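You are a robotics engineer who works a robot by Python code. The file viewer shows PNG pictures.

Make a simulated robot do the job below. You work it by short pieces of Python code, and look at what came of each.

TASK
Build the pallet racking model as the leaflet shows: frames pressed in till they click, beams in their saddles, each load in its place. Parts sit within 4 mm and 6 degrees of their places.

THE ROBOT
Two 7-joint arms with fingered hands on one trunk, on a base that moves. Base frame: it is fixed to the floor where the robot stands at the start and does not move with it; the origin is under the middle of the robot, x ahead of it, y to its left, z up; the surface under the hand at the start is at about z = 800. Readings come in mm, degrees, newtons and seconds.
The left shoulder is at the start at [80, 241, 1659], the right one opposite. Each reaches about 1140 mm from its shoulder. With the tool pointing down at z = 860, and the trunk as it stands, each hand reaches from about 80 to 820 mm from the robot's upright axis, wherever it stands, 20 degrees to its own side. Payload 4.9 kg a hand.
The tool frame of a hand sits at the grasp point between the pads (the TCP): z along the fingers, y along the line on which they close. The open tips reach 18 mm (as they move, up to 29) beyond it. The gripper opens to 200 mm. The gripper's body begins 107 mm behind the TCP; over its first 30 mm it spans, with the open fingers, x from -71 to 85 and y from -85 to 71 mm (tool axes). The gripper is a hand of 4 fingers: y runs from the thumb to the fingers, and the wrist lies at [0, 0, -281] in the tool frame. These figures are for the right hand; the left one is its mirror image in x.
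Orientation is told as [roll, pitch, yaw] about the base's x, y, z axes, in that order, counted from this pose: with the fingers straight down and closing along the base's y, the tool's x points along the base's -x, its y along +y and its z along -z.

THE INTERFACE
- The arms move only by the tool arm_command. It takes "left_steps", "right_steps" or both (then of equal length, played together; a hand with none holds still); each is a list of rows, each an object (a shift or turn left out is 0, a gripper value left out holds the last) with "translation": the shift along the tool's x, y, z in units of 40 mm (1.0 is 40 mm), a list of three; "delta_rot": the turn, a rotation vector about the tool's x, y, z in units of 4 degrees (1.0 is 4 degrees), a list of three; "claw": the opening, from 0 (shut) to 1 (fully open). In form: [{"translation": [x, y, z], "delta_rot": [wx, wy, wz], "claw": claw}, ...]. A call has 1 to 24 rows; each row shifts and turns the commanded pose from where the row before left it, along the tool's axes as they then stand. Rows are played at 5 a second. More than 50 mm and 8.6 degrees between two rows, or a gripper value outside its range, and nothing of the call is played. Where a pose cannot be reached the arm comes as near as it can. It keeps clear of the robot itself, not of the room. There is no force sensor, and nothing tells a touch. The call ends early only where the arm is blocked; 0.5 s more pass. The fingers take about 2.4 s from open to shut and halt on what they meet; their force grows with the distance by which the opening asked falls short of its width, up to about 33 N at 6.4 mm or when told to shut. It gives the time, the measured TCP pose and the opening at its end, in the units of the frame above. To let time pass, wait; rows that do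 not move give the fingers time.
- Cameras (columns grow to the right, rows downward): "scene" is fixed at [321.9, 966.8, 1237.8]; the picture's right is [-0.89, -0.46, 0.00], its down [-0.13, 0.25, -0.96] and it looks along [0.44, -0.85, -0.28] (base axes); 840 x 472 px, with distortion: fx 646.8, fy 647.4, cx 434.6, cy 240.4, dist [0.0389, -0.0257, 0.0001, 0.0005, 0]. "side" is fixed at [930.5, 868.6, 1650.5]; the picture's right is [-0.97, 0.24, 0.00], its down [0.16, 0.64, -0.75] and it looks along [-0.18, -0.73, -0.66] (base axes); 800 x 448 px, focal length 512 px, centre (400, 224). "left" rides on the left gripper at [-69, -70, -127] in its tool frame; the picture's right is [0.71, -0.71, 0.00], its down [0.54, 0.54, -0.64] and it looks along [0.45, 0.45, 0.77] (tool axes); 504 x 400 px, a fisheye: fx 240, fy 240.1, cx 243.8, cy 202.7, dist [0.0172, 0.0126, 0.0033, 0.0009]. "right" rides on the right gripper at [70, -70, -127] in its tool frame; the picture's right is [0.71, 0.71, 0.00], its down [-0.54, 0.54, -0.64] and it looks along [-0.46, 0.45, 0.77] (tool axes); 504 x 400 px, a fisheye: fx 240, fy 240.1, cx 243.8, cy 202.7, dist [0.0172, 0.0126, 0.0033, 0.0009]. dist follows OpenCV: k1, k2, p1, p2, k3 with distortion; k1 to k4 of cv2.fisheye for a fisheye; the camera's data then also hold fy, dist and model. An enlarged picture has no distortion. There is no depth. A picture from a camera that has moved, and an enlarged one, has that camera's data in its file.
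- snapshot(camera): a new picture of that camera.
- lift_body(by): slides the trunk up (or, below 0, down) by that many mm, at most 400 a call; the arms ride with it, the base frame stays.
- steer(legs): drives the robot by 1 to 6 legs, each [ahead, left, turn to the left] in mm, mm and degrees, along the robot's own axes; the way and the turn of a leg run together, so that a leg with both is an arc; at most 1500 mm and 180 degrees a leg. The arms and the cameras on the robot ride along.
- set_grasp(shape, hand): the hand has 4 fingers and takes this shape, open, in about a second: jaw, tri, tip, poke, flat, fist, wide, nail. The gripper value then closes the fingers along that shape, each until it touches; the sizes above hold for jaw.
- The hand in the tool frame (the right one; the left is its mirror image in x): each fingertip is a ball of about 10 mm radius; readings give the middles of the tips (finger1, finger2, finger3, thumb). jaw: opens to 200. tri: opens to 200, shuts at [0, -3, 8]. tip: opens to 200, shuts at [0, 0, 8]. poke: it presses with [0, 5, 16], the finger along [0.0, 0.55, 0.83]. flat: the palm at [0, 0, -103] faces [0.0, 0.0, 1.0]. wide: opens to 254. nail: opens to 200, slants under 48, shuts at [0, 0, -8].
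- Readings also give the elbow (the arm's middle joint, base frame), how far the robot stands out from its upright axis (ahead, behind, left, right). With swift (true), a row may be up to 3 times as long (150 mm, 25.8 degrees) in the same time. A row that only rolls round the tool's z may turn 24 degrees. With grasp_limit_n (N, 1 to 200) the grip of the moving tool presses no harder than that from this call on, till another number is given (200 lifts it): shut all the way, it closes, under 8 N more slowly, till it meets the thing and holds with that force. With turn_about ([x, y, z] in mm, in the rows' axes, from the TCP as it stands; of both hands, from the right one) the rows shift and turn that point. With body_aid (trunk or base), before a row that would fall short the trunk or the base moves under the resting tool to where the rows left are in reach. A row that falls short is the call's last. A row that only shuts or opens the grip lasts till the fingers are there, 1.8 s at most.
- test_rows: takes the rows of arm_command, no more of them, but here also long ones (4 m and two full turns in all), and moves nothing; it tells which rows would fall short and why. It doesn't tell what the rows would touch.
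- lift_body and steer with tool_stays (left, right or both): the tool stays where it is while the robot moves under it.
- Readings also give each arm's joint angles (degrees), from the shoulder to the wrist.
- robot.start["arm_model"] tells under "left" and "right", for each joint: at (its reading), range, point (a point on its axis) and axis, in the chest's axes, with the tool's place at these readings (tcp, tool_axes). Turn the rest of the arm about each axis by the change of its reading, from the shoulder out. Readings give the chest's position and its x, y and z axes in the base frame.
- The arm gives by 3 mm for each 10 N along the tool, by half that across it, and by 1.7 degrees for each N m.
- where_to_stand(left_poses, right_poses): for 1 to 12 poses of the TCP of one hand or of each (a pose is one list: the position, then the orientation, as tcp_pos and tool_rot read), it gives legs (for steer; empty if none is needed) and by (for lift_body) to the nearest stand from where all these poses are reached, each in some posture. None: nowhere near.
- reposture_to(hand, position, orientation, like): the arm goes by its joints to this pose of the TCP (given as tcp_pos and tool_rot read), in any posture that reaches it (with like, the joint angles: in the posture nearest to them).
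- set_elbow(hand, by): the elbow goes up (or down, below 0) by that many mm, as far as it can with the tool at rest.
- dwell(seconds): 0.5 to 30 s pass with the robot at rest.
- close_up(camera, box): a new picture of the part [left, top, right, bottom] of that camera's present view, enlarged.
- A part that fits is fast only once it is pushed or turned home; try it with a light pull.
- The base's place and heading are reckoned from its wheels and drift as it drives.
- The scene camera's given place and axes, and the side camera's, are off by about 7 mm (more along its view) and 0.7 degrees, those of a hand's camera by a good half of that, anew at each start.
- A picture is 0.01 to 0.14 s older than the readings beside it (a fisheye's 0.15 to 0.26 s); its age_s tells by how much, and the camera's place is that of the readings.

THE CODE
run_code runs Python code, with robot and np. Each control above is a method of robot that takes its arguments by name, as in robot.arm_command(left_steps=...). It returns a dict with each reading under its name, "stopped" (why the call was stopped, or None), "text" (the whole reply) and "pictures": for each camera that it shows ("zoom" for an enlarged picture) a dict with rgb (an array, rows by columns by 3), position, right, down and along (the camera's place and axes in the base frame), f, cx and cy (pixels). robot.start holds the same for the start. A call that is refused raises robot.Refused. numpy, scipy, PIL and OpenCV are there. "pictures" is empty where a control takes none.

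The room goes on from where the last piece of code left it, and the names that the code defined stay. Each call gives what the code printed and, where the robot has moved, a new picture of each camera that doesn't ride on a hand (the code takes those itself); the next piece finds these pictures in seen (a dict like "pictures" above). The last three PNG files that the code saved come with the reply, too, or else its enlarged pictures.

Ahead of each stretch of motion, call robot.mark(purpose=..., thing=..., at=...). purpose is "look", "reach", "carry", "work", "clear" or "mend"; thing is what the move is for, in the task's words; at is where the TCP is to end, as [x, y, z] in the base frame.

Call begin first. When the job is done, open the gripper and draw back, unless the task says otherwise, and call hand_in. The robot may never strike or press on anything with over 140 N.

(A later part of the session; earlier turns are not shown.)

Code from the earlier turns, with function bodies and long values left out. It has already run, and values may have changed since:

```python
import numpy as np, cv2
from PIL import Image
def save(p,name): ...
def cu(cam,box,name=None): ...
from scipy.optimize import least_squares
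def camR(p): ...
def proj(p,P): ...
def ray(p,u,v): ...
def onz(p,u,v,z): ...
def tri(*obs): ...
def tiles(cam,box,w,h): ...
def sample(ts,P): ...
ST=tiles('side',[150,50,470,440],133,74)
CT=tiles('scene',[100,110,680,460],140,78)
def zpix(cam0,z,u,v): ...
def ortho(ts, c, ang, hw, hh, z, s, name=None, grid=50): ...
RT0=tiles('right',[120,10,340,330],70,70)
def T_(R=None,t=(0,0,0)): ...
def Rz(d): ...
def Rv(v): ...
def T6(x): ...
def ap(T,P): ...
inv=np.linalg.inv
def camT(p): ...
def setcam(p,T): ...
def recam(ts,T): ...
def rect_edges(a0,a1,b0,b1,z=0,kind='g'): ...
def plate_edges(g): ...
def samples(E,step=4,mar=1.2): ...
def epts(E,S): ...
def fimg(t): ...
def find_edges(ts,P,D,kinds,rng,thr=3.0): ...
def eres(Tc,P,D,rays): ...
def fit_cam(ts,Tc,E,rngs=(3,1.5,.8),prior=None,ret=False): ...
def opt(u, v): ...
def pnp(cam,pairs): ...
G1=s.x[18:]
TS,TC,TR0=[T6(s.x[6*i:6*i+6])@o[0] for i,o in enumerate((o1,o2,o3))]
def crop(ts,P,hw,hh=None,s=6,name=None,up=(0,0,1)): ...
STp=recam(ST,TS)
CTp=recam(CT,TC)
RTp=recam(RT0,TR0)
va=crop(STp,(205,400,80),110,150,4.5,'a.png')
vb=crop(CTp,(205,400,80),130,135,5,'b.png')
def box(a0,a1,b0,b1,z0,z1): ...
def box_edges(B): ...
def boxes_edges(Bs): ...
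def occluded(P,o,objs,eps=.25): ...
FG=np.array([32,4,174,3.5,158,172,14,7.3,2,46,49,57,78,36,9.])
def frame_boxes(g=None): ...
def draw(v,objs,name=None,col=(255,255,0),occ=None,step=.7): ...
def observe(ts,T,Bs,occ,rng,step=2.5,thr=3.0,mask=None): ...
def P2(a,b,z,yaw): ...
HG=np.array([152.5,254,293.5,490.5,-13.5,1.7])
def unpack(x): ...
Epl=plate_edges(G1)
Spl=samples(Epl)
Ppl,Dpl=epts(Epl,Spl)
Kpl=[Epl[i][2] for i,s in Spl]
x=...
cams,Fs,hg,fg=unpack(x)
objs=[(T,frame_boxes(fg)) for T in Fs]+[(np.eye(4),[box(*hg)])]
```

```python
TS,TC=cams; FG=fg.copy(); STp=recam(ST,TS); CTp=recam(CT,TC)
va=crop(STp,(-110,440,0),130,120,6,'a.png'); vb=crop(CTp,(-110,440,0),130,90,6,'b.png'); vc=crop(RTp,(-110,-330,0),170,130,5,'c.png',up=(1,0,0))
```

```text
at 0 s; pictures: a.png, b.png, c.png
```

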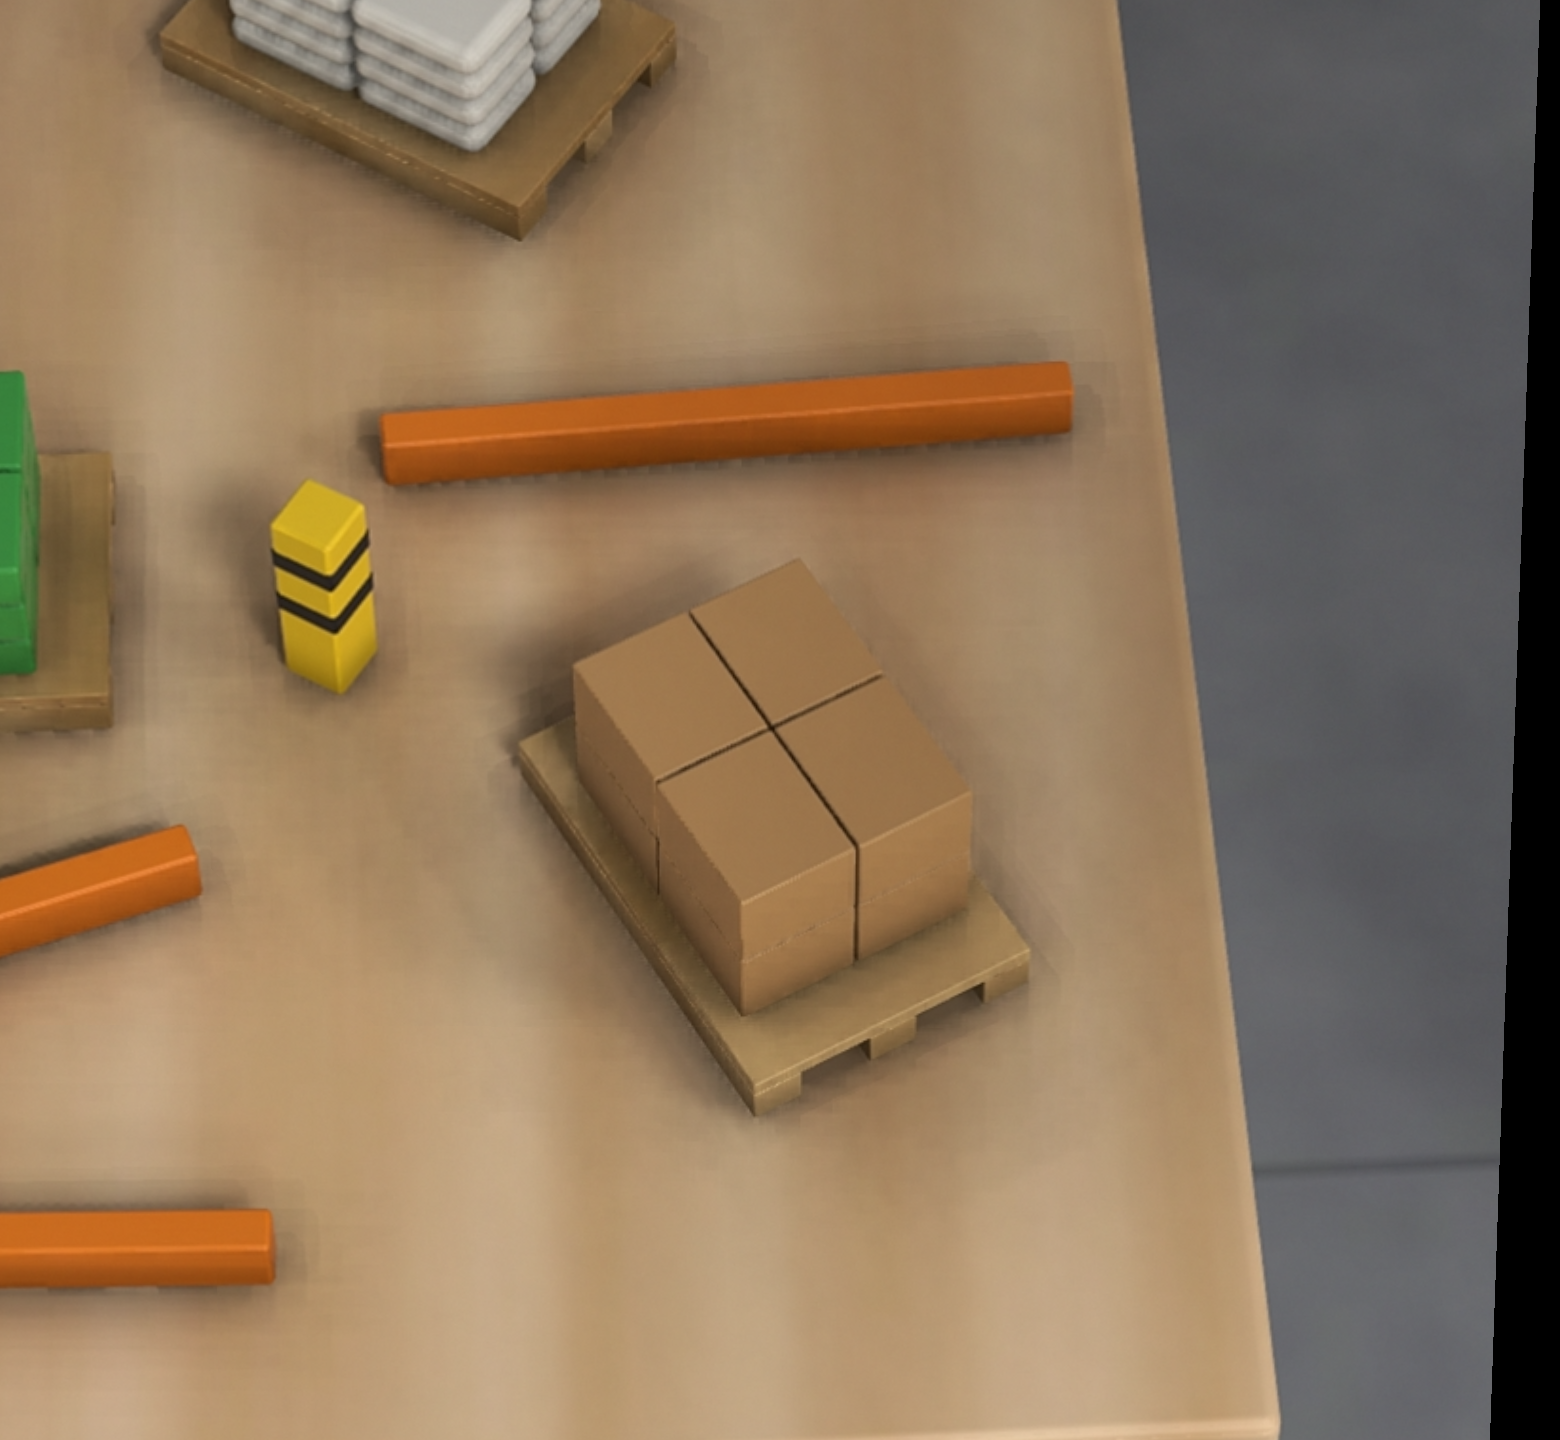

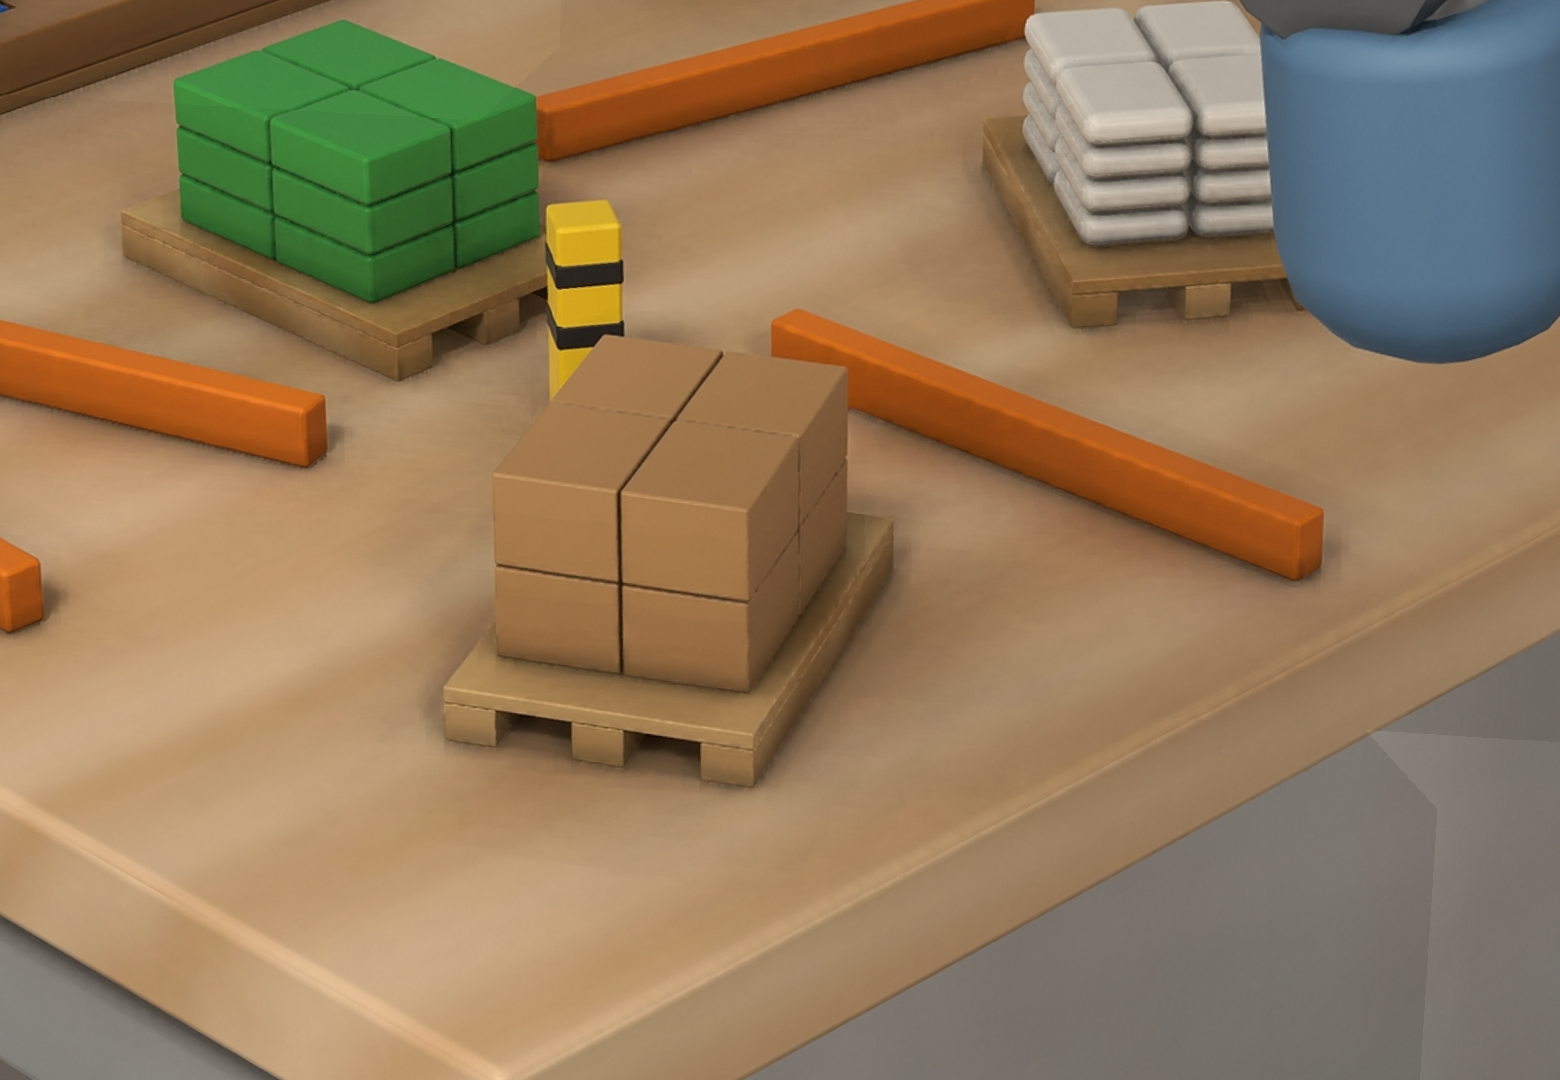

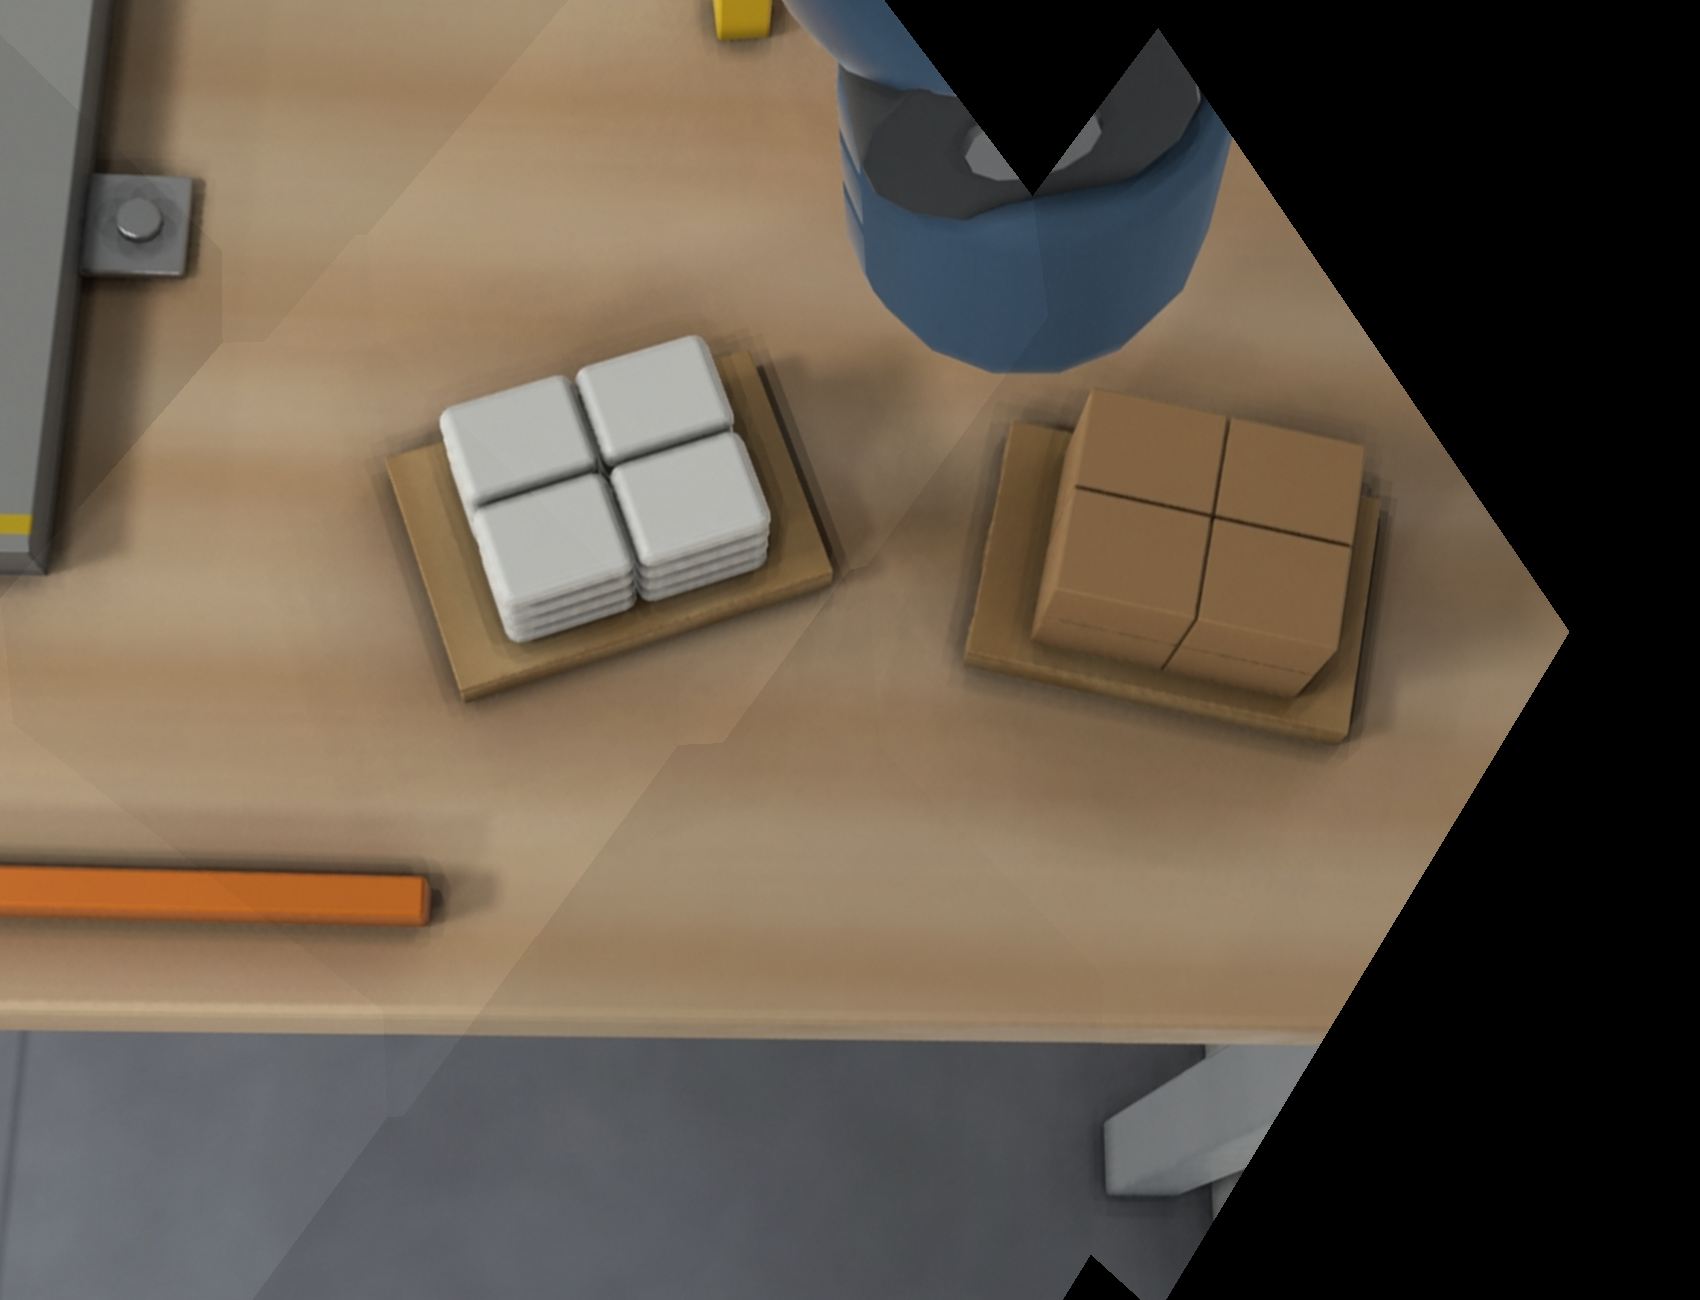

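```python
for n,a,b in [('brown top1',(742,902),(495,477)),('top2',(971,794),(748,509)),('top3',(800,560),(847,367)),('top4',(574,665),(604,335)),('deck',(753,1083),(444,690)),('deck2',(1029,950),(754,735)),('bot',(755,1114),(446,740)),('bot2',(1028,979),(753,786)),('box bot',(745,1014),(497,657)),
  ('post top',(318,513),(583,211)),('beam e1 top',(1069,383),(1311,510)),('beam e2 top',(383,428),(786,313)),('green deck',(110,696),(399,338))]:
    print(n,*tri((va,*a),(vb,*b)))
ortho(STp,(0,300),0,260,300,-6,3,'a.png'); ortho(STp,(0,-250),0,280,220,-6,3,'b.png'); vb=crop(CTp,(0,-380,0),130,70,6,'c.png')
```

```text
brown top1 [-101.02  495.23   28.37] [0.07, 0.07]
top2 [-138.65  476.47   29.07] [0.36, 0.36]
top3 [-113.98  428.58   29.23] [0.25, 0.25]
top4 [-76.24 447.89  29.09] [0.15, 0.15]
deck [-101.95  508.16   -4.8 ] [0.16, 0.16]
deck2 [-148.35  484.86   -4.3 ] [0.27, 0.27]
bot [-102.24  508.38  -13.81] [0.12, 0.12]
bot2 [-148.41  484.9   -13.34] [0.02, 0.02]
box bot [-101.24  495.79   -3.74] [0.31, 0.31]
post top [-35.12 413.83  28.11] [0.2, 0.2]
beam e1 top [-164.51  368.71   -1.34] [0.93, 0.93]
beam e2 top [-44.84 372.73  -2.02] [0.09, 0.09]
green deck [  2.01 425.3   -4.99] [0.12, 0.12]
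at 0 s; pictures: a.png, b.png, c.png
```

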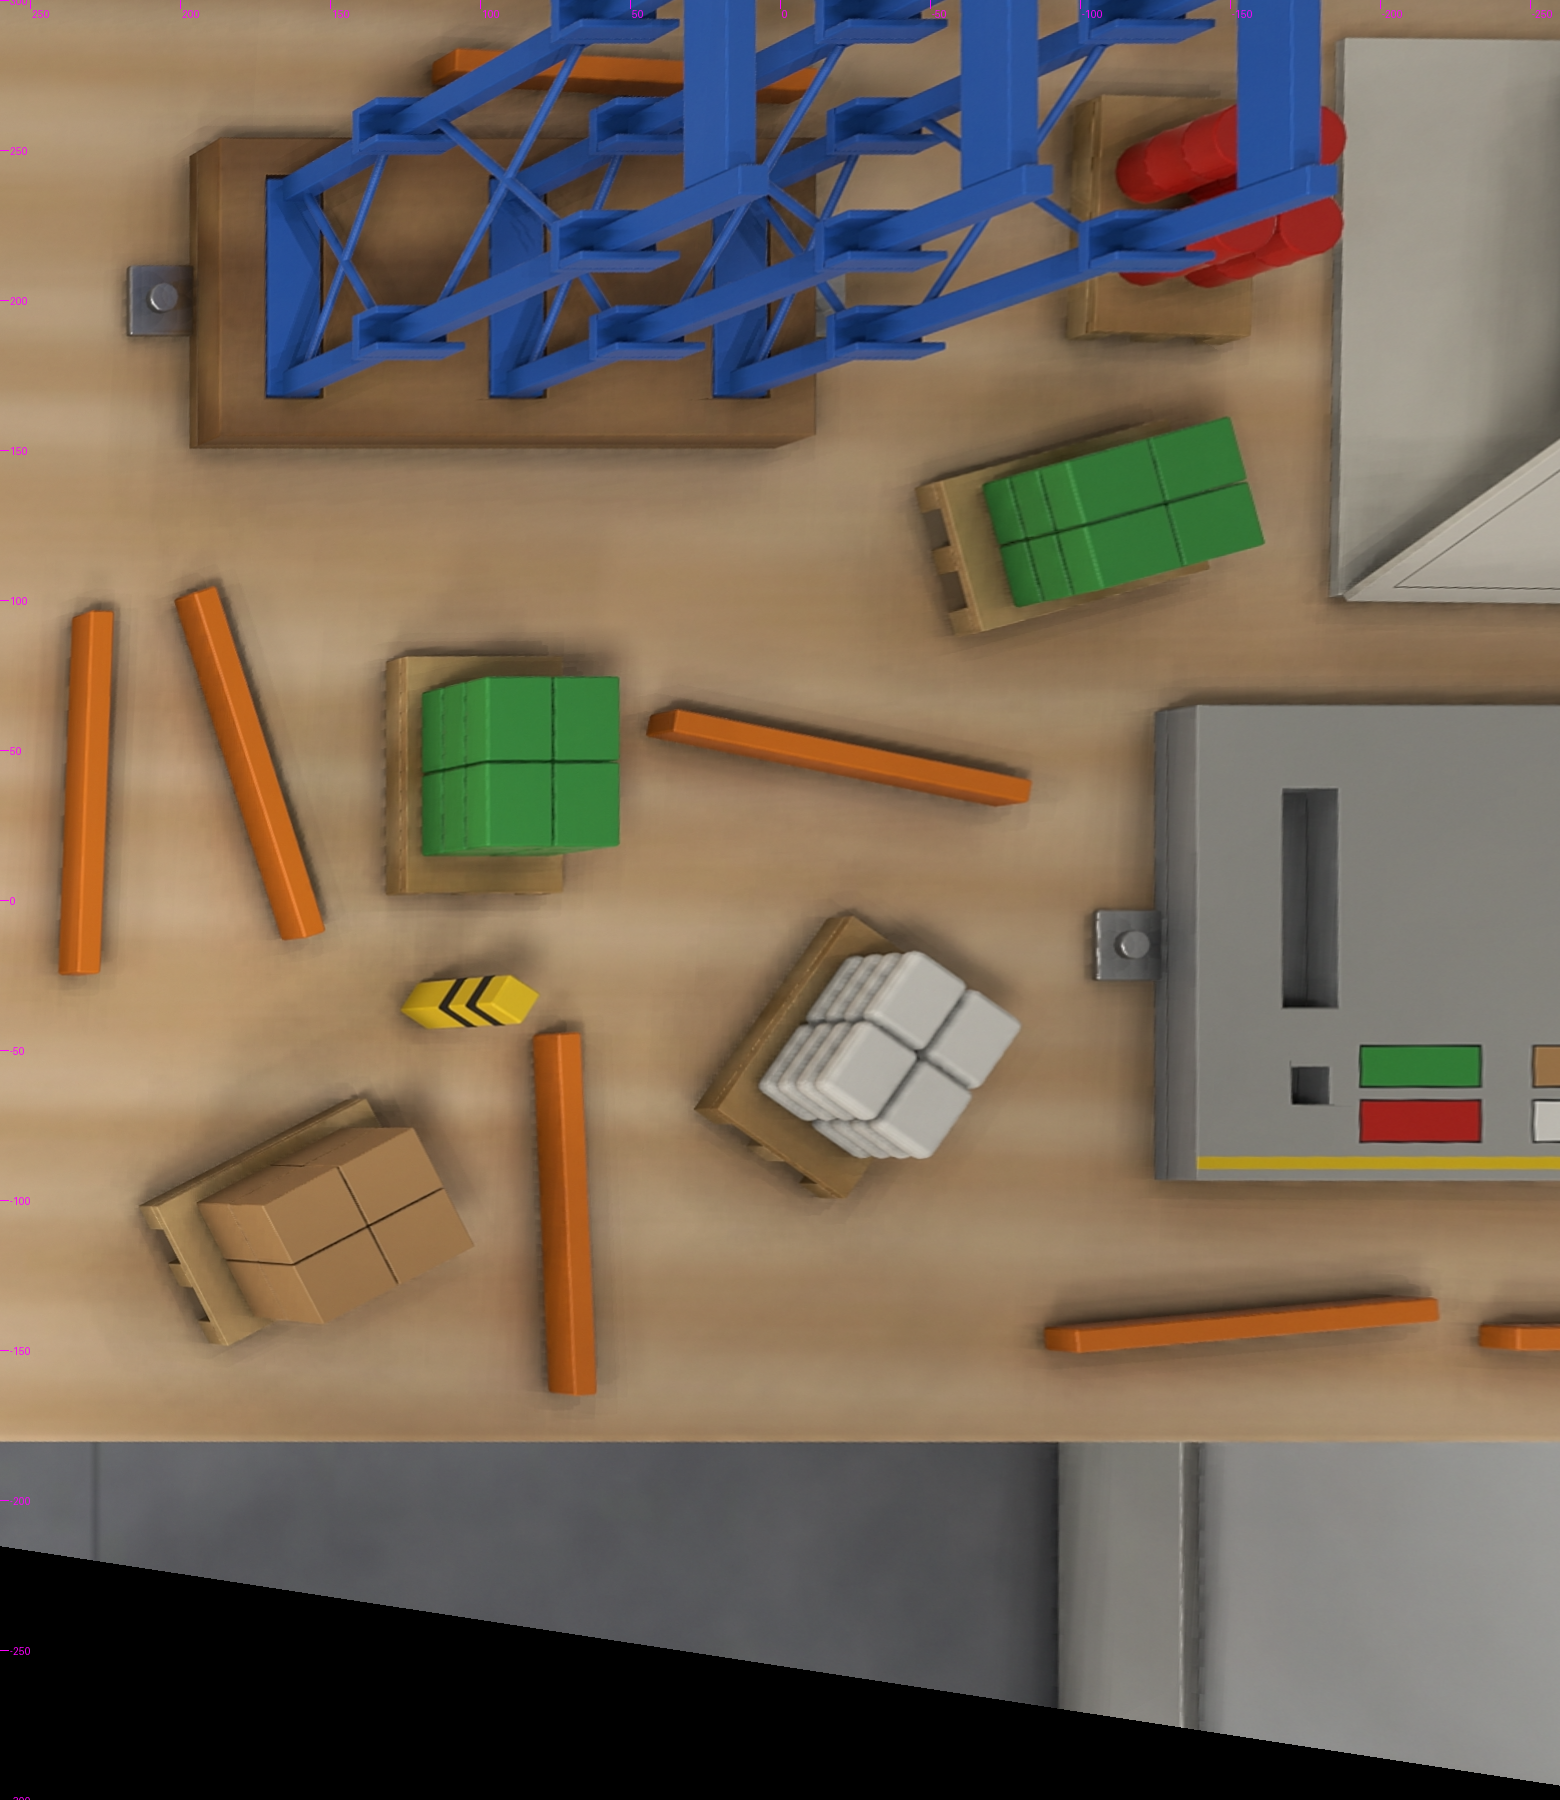

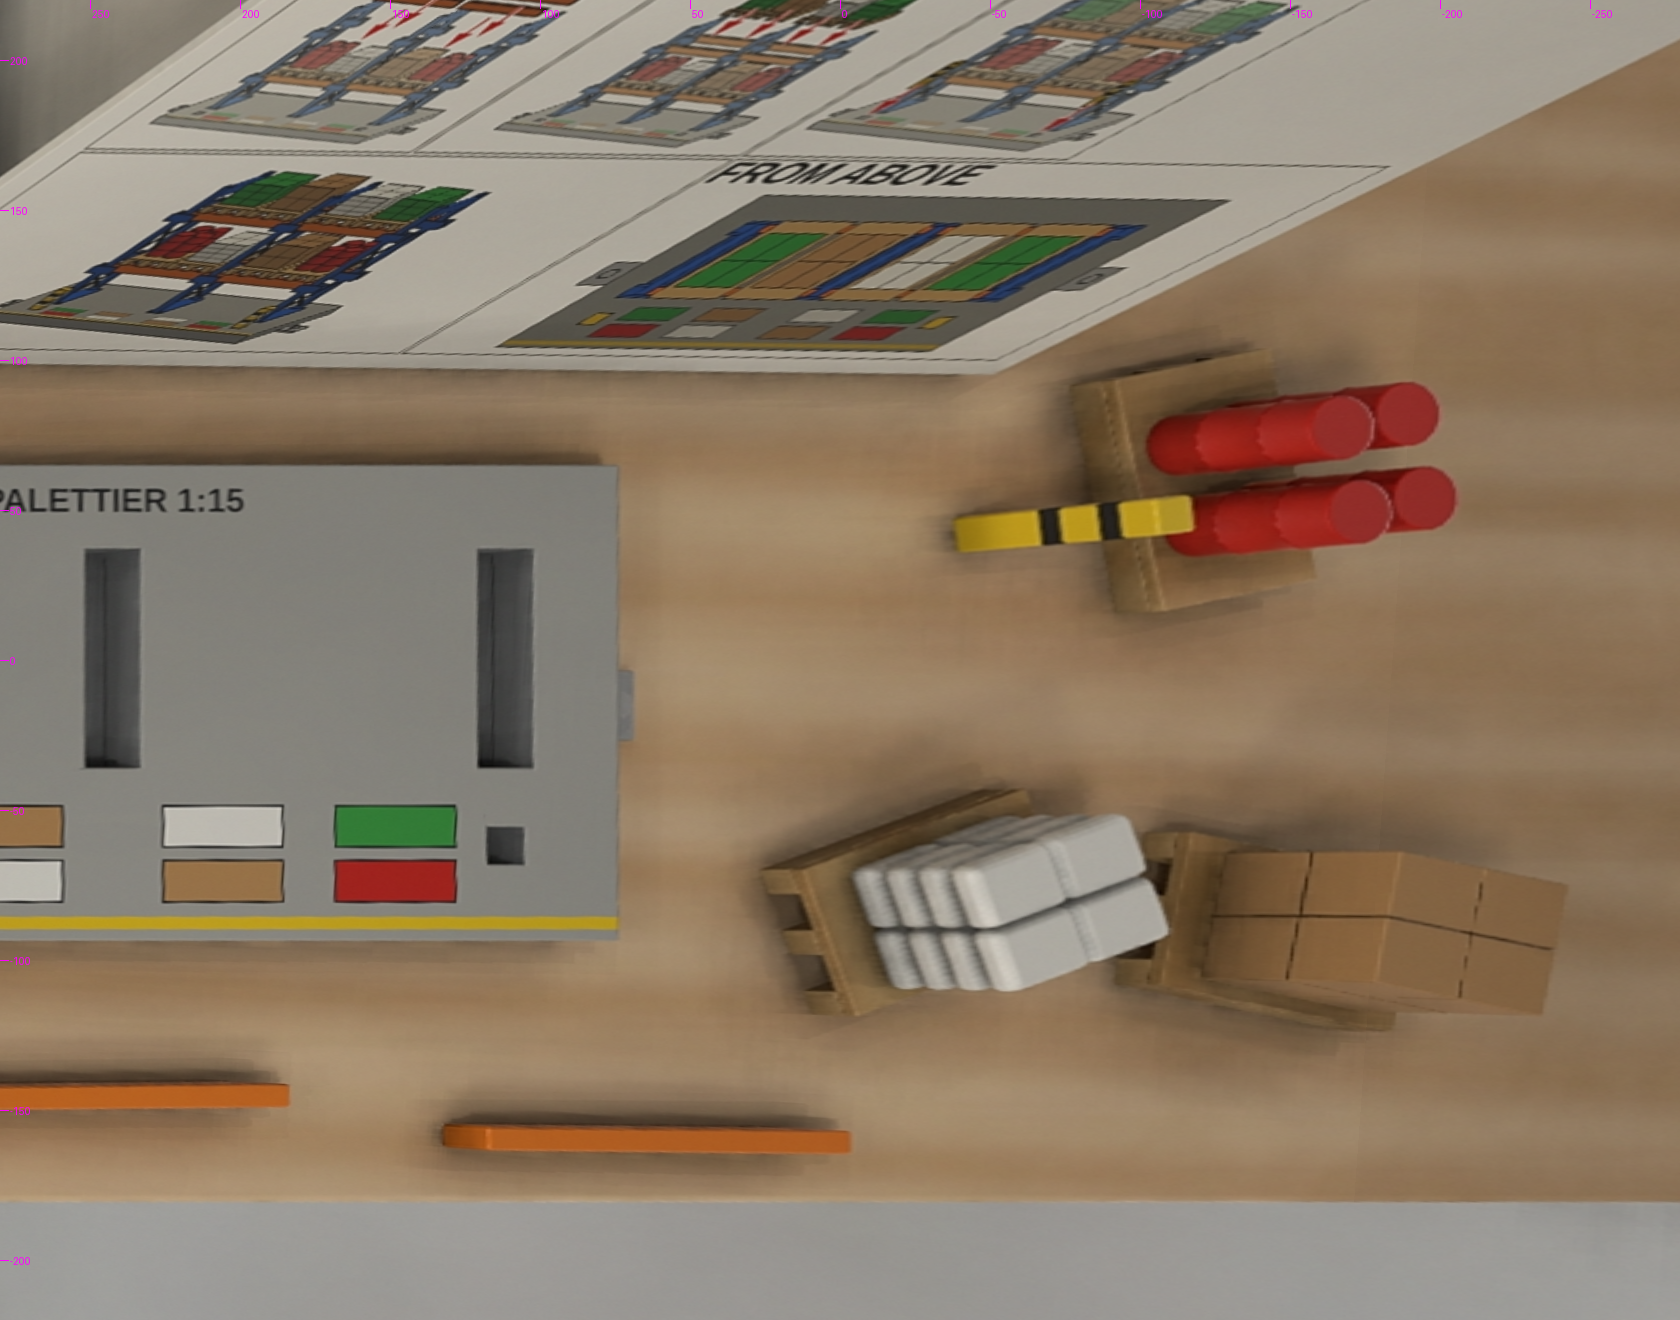

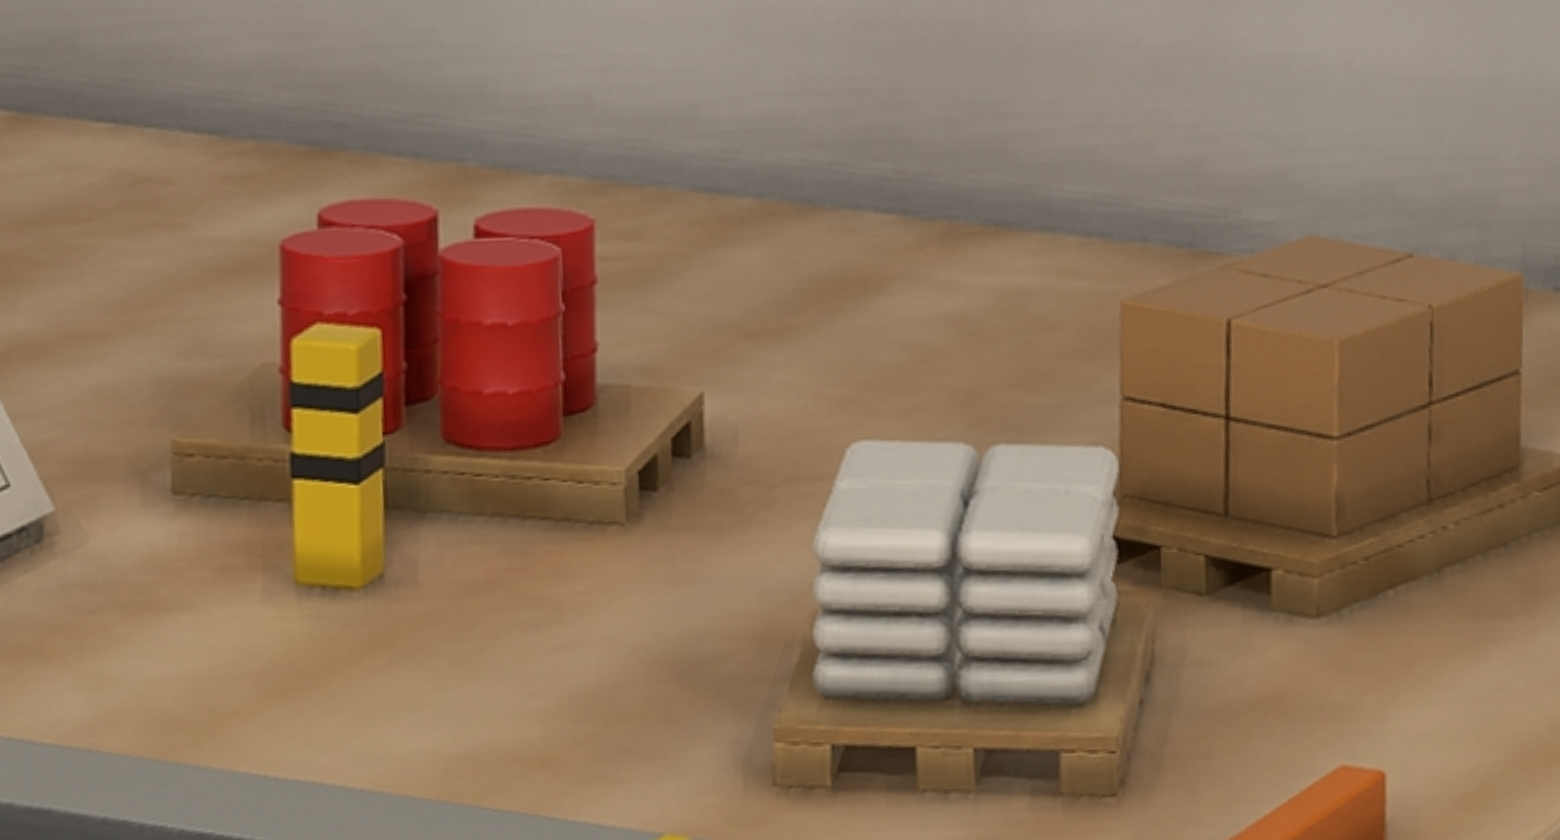

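```python
def via(u,v,which,z):
    P=np.array([300-v/3,560-u/3,-6]) if which=='a' else np.array([220-v/3,30-u/3,-6]); o=TS[:3,3]; return o+(P-o)*(z-o[2])/(P[2]-o[2])
def bm(p,q): p=np.array(p);q=np.array(q); return [*((p+q)/2),np.degrees(np.arctan2(*(q-p)[::-1]))]
O={'B1':bm((96,529),(-24,533)),'B2':bm((101.7,494),(-11,459)),'B3':bm((278,411),(272.7,291)),'B4':bm((59.3,339.3),(36,220)),'B5':bm((-44.7,374.3),(-164.3,369)),
'B6':bm((-146.7,205.7),(-136,85)),'B7':bm((-145.7,60.7),(-145,-61)),'B8':bm((-159,-126.7),(-160.7,-248)),
'G2':[41.8,398.8,0],'G1':[125,202.2,-74.6],'W1':[-51.7,277,-35.5],'N1':[-107.5,461.9,-62.6],'R1':[228.3,168.3,0],'R2':[60.6,-375,11.5],'W2':[-80.5,-283.8,-70.9],'N2':[-89.7,-400.5,-100],
'P1':[-35.1,413.8,37],'P2':[*via(1176,514,'b',28)[:2],5]}
DG=np.array([60.3,3.8,12, 39,26,6.4,9.2,4.4, 27,21,42.7, 27,21,37, 27,21,38, 5.8,42, 14,10.8,10,41.])
def model(k,g=None):
    g=DG if g is None else g
    if k[0]=='F': return frame_boxes()
    if k[0]=='B': return [box(-g[0],g[0],-g[1],g[1],0,g[2])]
    if k[0]=='P': return [box(-g[17],g[17],-g[17],g[17],0,g[18])]
    L,W,h0,h1,rw=g[3:8]
    B=[box(-L,L,-W,W,h0,h1),box(-L,L,-W,-W+2*rw,0,h0),box(-L,L,-rw,rw,0,h0),box(-L,L,W-2*rw,W,0,h0)]
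    if k[0]!='R':
        i={'N':8,'G':11,'W':14}[k[0]]; B.append(box(-g[i],g[i],-g[i+1],g[i+1],h1,g[i+2]))
    return B
def occmodel(k):
    B=model(k)
    if k[0]=='R': B=B+[box(-24,24,-20.8,20.8,9,41)]
    return B
keys=list(O); FO=[(T,frame_boxes()) for T in Fs]
x=np.r_[np.zeros(18),np.concatenate([O[k] for k in keys]),-14,-15.,DG]; n=len(keys)
def unpack(x):
    return [T6(x[6*i:6*i+6])@T for i,T in enumerate((TS,TC,TR0))],{k:P2(x[18+3*i],x[19+3*i],x[18+3*n],x[20+3*i]) for i,k in enumerate(keys)},x[19+3*n],x[20+3*n:]
ob0=None
for rng in(3,2,1.2,.8,.6):
    cams,Ts,pz,dg=unpack(x); objs=[(Ts[k],model(k,dg)+occmodel(k)[4:]*(k[0]=='R')) for k in keys]+FO+[(np.eye(4),[box(G1[10],G1[11],-G1[12],G1[12],pz,0)])]
    ob=[];pl=[];fo=[]
    for ci,ts in enumerate((ST,CT,RT0)):
        tp=recam(ts,cams[ci]); pl.append(find_edges(tp,Ppl,Dpl,Kpl,.8))
        for k in keys:
            if ci==2 and k not in('B7','B8','W2','N2','B6'): continue
            S,rays=observe(tp,Ts[k],model(k,dg),objs,rng,thr=2)
            if len(S): ob.append((ci,k,S,rays))
        S,rays=observe(tp,np.eye(4),objs[-1][1],objs,max(rng,1),thr=2); ob.append((ci,'plate',S,rays))
        if ci<2:
            for T,Bs in FO:
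                S,rays=observe(tp,T,Bs,objs,.6,thr=2); P,D=epts(boxes_edges(Bs),S); fo.append((ci,ap(T,P),D@T[:3,:3].T,rays))
    def f(x):
        cams,Ts,pz,dg=unpack(x); r=[]; Ts['plate']=np.eye(4); Es={k[0]:boxes_edges(model(k,dg)) for k in keys}; Es['p']=box_edges(box(G1[10],G1[11],-G1[12],G1[12],pz,0))
        for ci,(idx,rays) in enumerate(pl): r.append(eres(cams[ci],Ppl[idx],Dpl[idx],rays))
        for ci,P,D,rays in fo: r.append(.3*eres(cams[ci],P,D,rays))
        for ci,k,S,rays in ob:
            P,D=epts(Es[k[0]],S); r.append(eres(cams[ci],ap(Ts[k],P),D@Ts[k][:3,:3].T,rays))
        return np.concatenate(r+[(dg-DG)*.05])
    s=least_squares(f,x,loss='cauchy',f_scale=rng/4,max_nfev=6); x=s.x; print(np.median(np.abs(s.fun)),x[:18],x[18+3*n:])
cams,Ts,pz,dg=unpack(x)
for i,k in enumerate(keys): print(k,x[18+3*i:21+3*i])
objs=[(Ts[k],model(k,dg)) for k in keys]+[(np.eye(4),[box(G1[10],G1[11],-G1[12],G1[12],pz,0)])]
draw(crop(recam(ST,cams[0]),(60,350,0),230,190,4),objs,'a.png');draw(crop(recam(CT,cams[1]),(60,300,0),260,120,3.5),objs,'b.png');draw(crop(recam(CT,cams[1]),(-40,-250,0),200,100,4.5),objs,'c.png');
```

```text
0.1186166266155169 [ 0.03  0.05  0.06 -0.05 -0.07 -0.01 -0.08 -0.19 -0.04 -0.06 -0.03 -0.1  -0.09 -0.14  0.11  0.04 -0.01  0.02] [-13.8  -13.07  60.06   3.71  11.11  39.43  26.13   7.09   9.4    4.33  27.    21.26  42.58  27.21  21.24  38.28  26.01  20.74  36.45   5.7   41.47  14.
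  10.8   10.    41.  ]
0.1032417821436411 [ 0.07 -0.27 -0.19 -0.04 -0.03 -0.01  0.06 -0.23 -0.04 -0.05 -0.02 -0.09  0.09  0.06 -0.21  0.08 -0.06  0.04] [-13.67 -13.65  60.08   3.72  11.03  39.41  26.12   7.     9.59   4.34  27.1   21.27  42.69  27.16  21.23  38.43  25.49  20.75  36.55   5.71  40.94  14.
  10.8   10.    41.  ]
0.08862694338900354 [ 0.06 -0.3  -0.23 -0.02 -0.01 -0.01  0.05 -0.15 -0.04 -0.03 -0.01 -0.07  0.11  0.1  -0.23  0.08 -0.07  0.05] [-13.61 -13.77  60.08   3.74  10.99  39.36  26.14   6.81   9.62   4.37  27.15  21.26  42.68  27.16  21.26  38.39  25.24  20.67  36.65   5.69  40.84  14.
  10.8   10.    41.  ]
0.08079355364765206 [ 0.05 -0.32 -0.25 -0.01  0.   -0.01  0.05 -0.11 -0.03 -0.03 -0.01 -0.07  0.12  0.1  -0.25  0.08 -0.07  0.06] [-13.59 -13.77  60.07   3.75  10.98  39.34  26.13   6.72   9.67   4.38  27.14  21.27  42.68  27.18  21.3   38.33  25.18  20.69  36.61   5.68  40.81  14.
  10.8   10.    41.  ]
0.0754984930773702 [ 0.05 -0.34 -0.26 -0.01  0.01 -0.01  0.04 -0.09 -0.03 -0.02  0.   -0.07  0.11  0.08 -0.23  0.08 -0.06  0.06] [-13.56 -13.77  60.07   3.76  10.97  39.34  26.13   6.7    9.75   4.38  27.1   21.29  42.68  27.2   21.32  38.29  25.14  20.7   36.57   5.67  40.76  14.
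  10.8   10.    41.  ]
B1 [ 35.52 530.17 177.87]
B2 [  45.55  475.6  -162.36]
B3 [275.28 350.5  -93.13]
B4 [  47.52  278.87 -101.35]
B5 [-104.5   370.29 -177.42]
B6 [-141.57  144.58  -84.98]
B7 [-145.48   -1.63  -89.45]
B8 [-159.92 -187.92  -90.58]
G2 [ 41.6  399.9    0.05]
G1 [124.63 203.18 -74.45]
W1 [-52.08 278.77 -34.83]
N1 [-107.14  462.12  -62.74]
R1 [227.27 169.99  -1.89]
R2 [  59.35 -371.36   11.73]
W2 [ -80.79 -280.88  -69.99]
N2 [ -90.67 -397.72 -101.24]
P1 [-34.73 413.54  36.47]
P2 [  43.18 -306.25    7.79]
at 0 s; pictures: a.png, b.png, c.png
```

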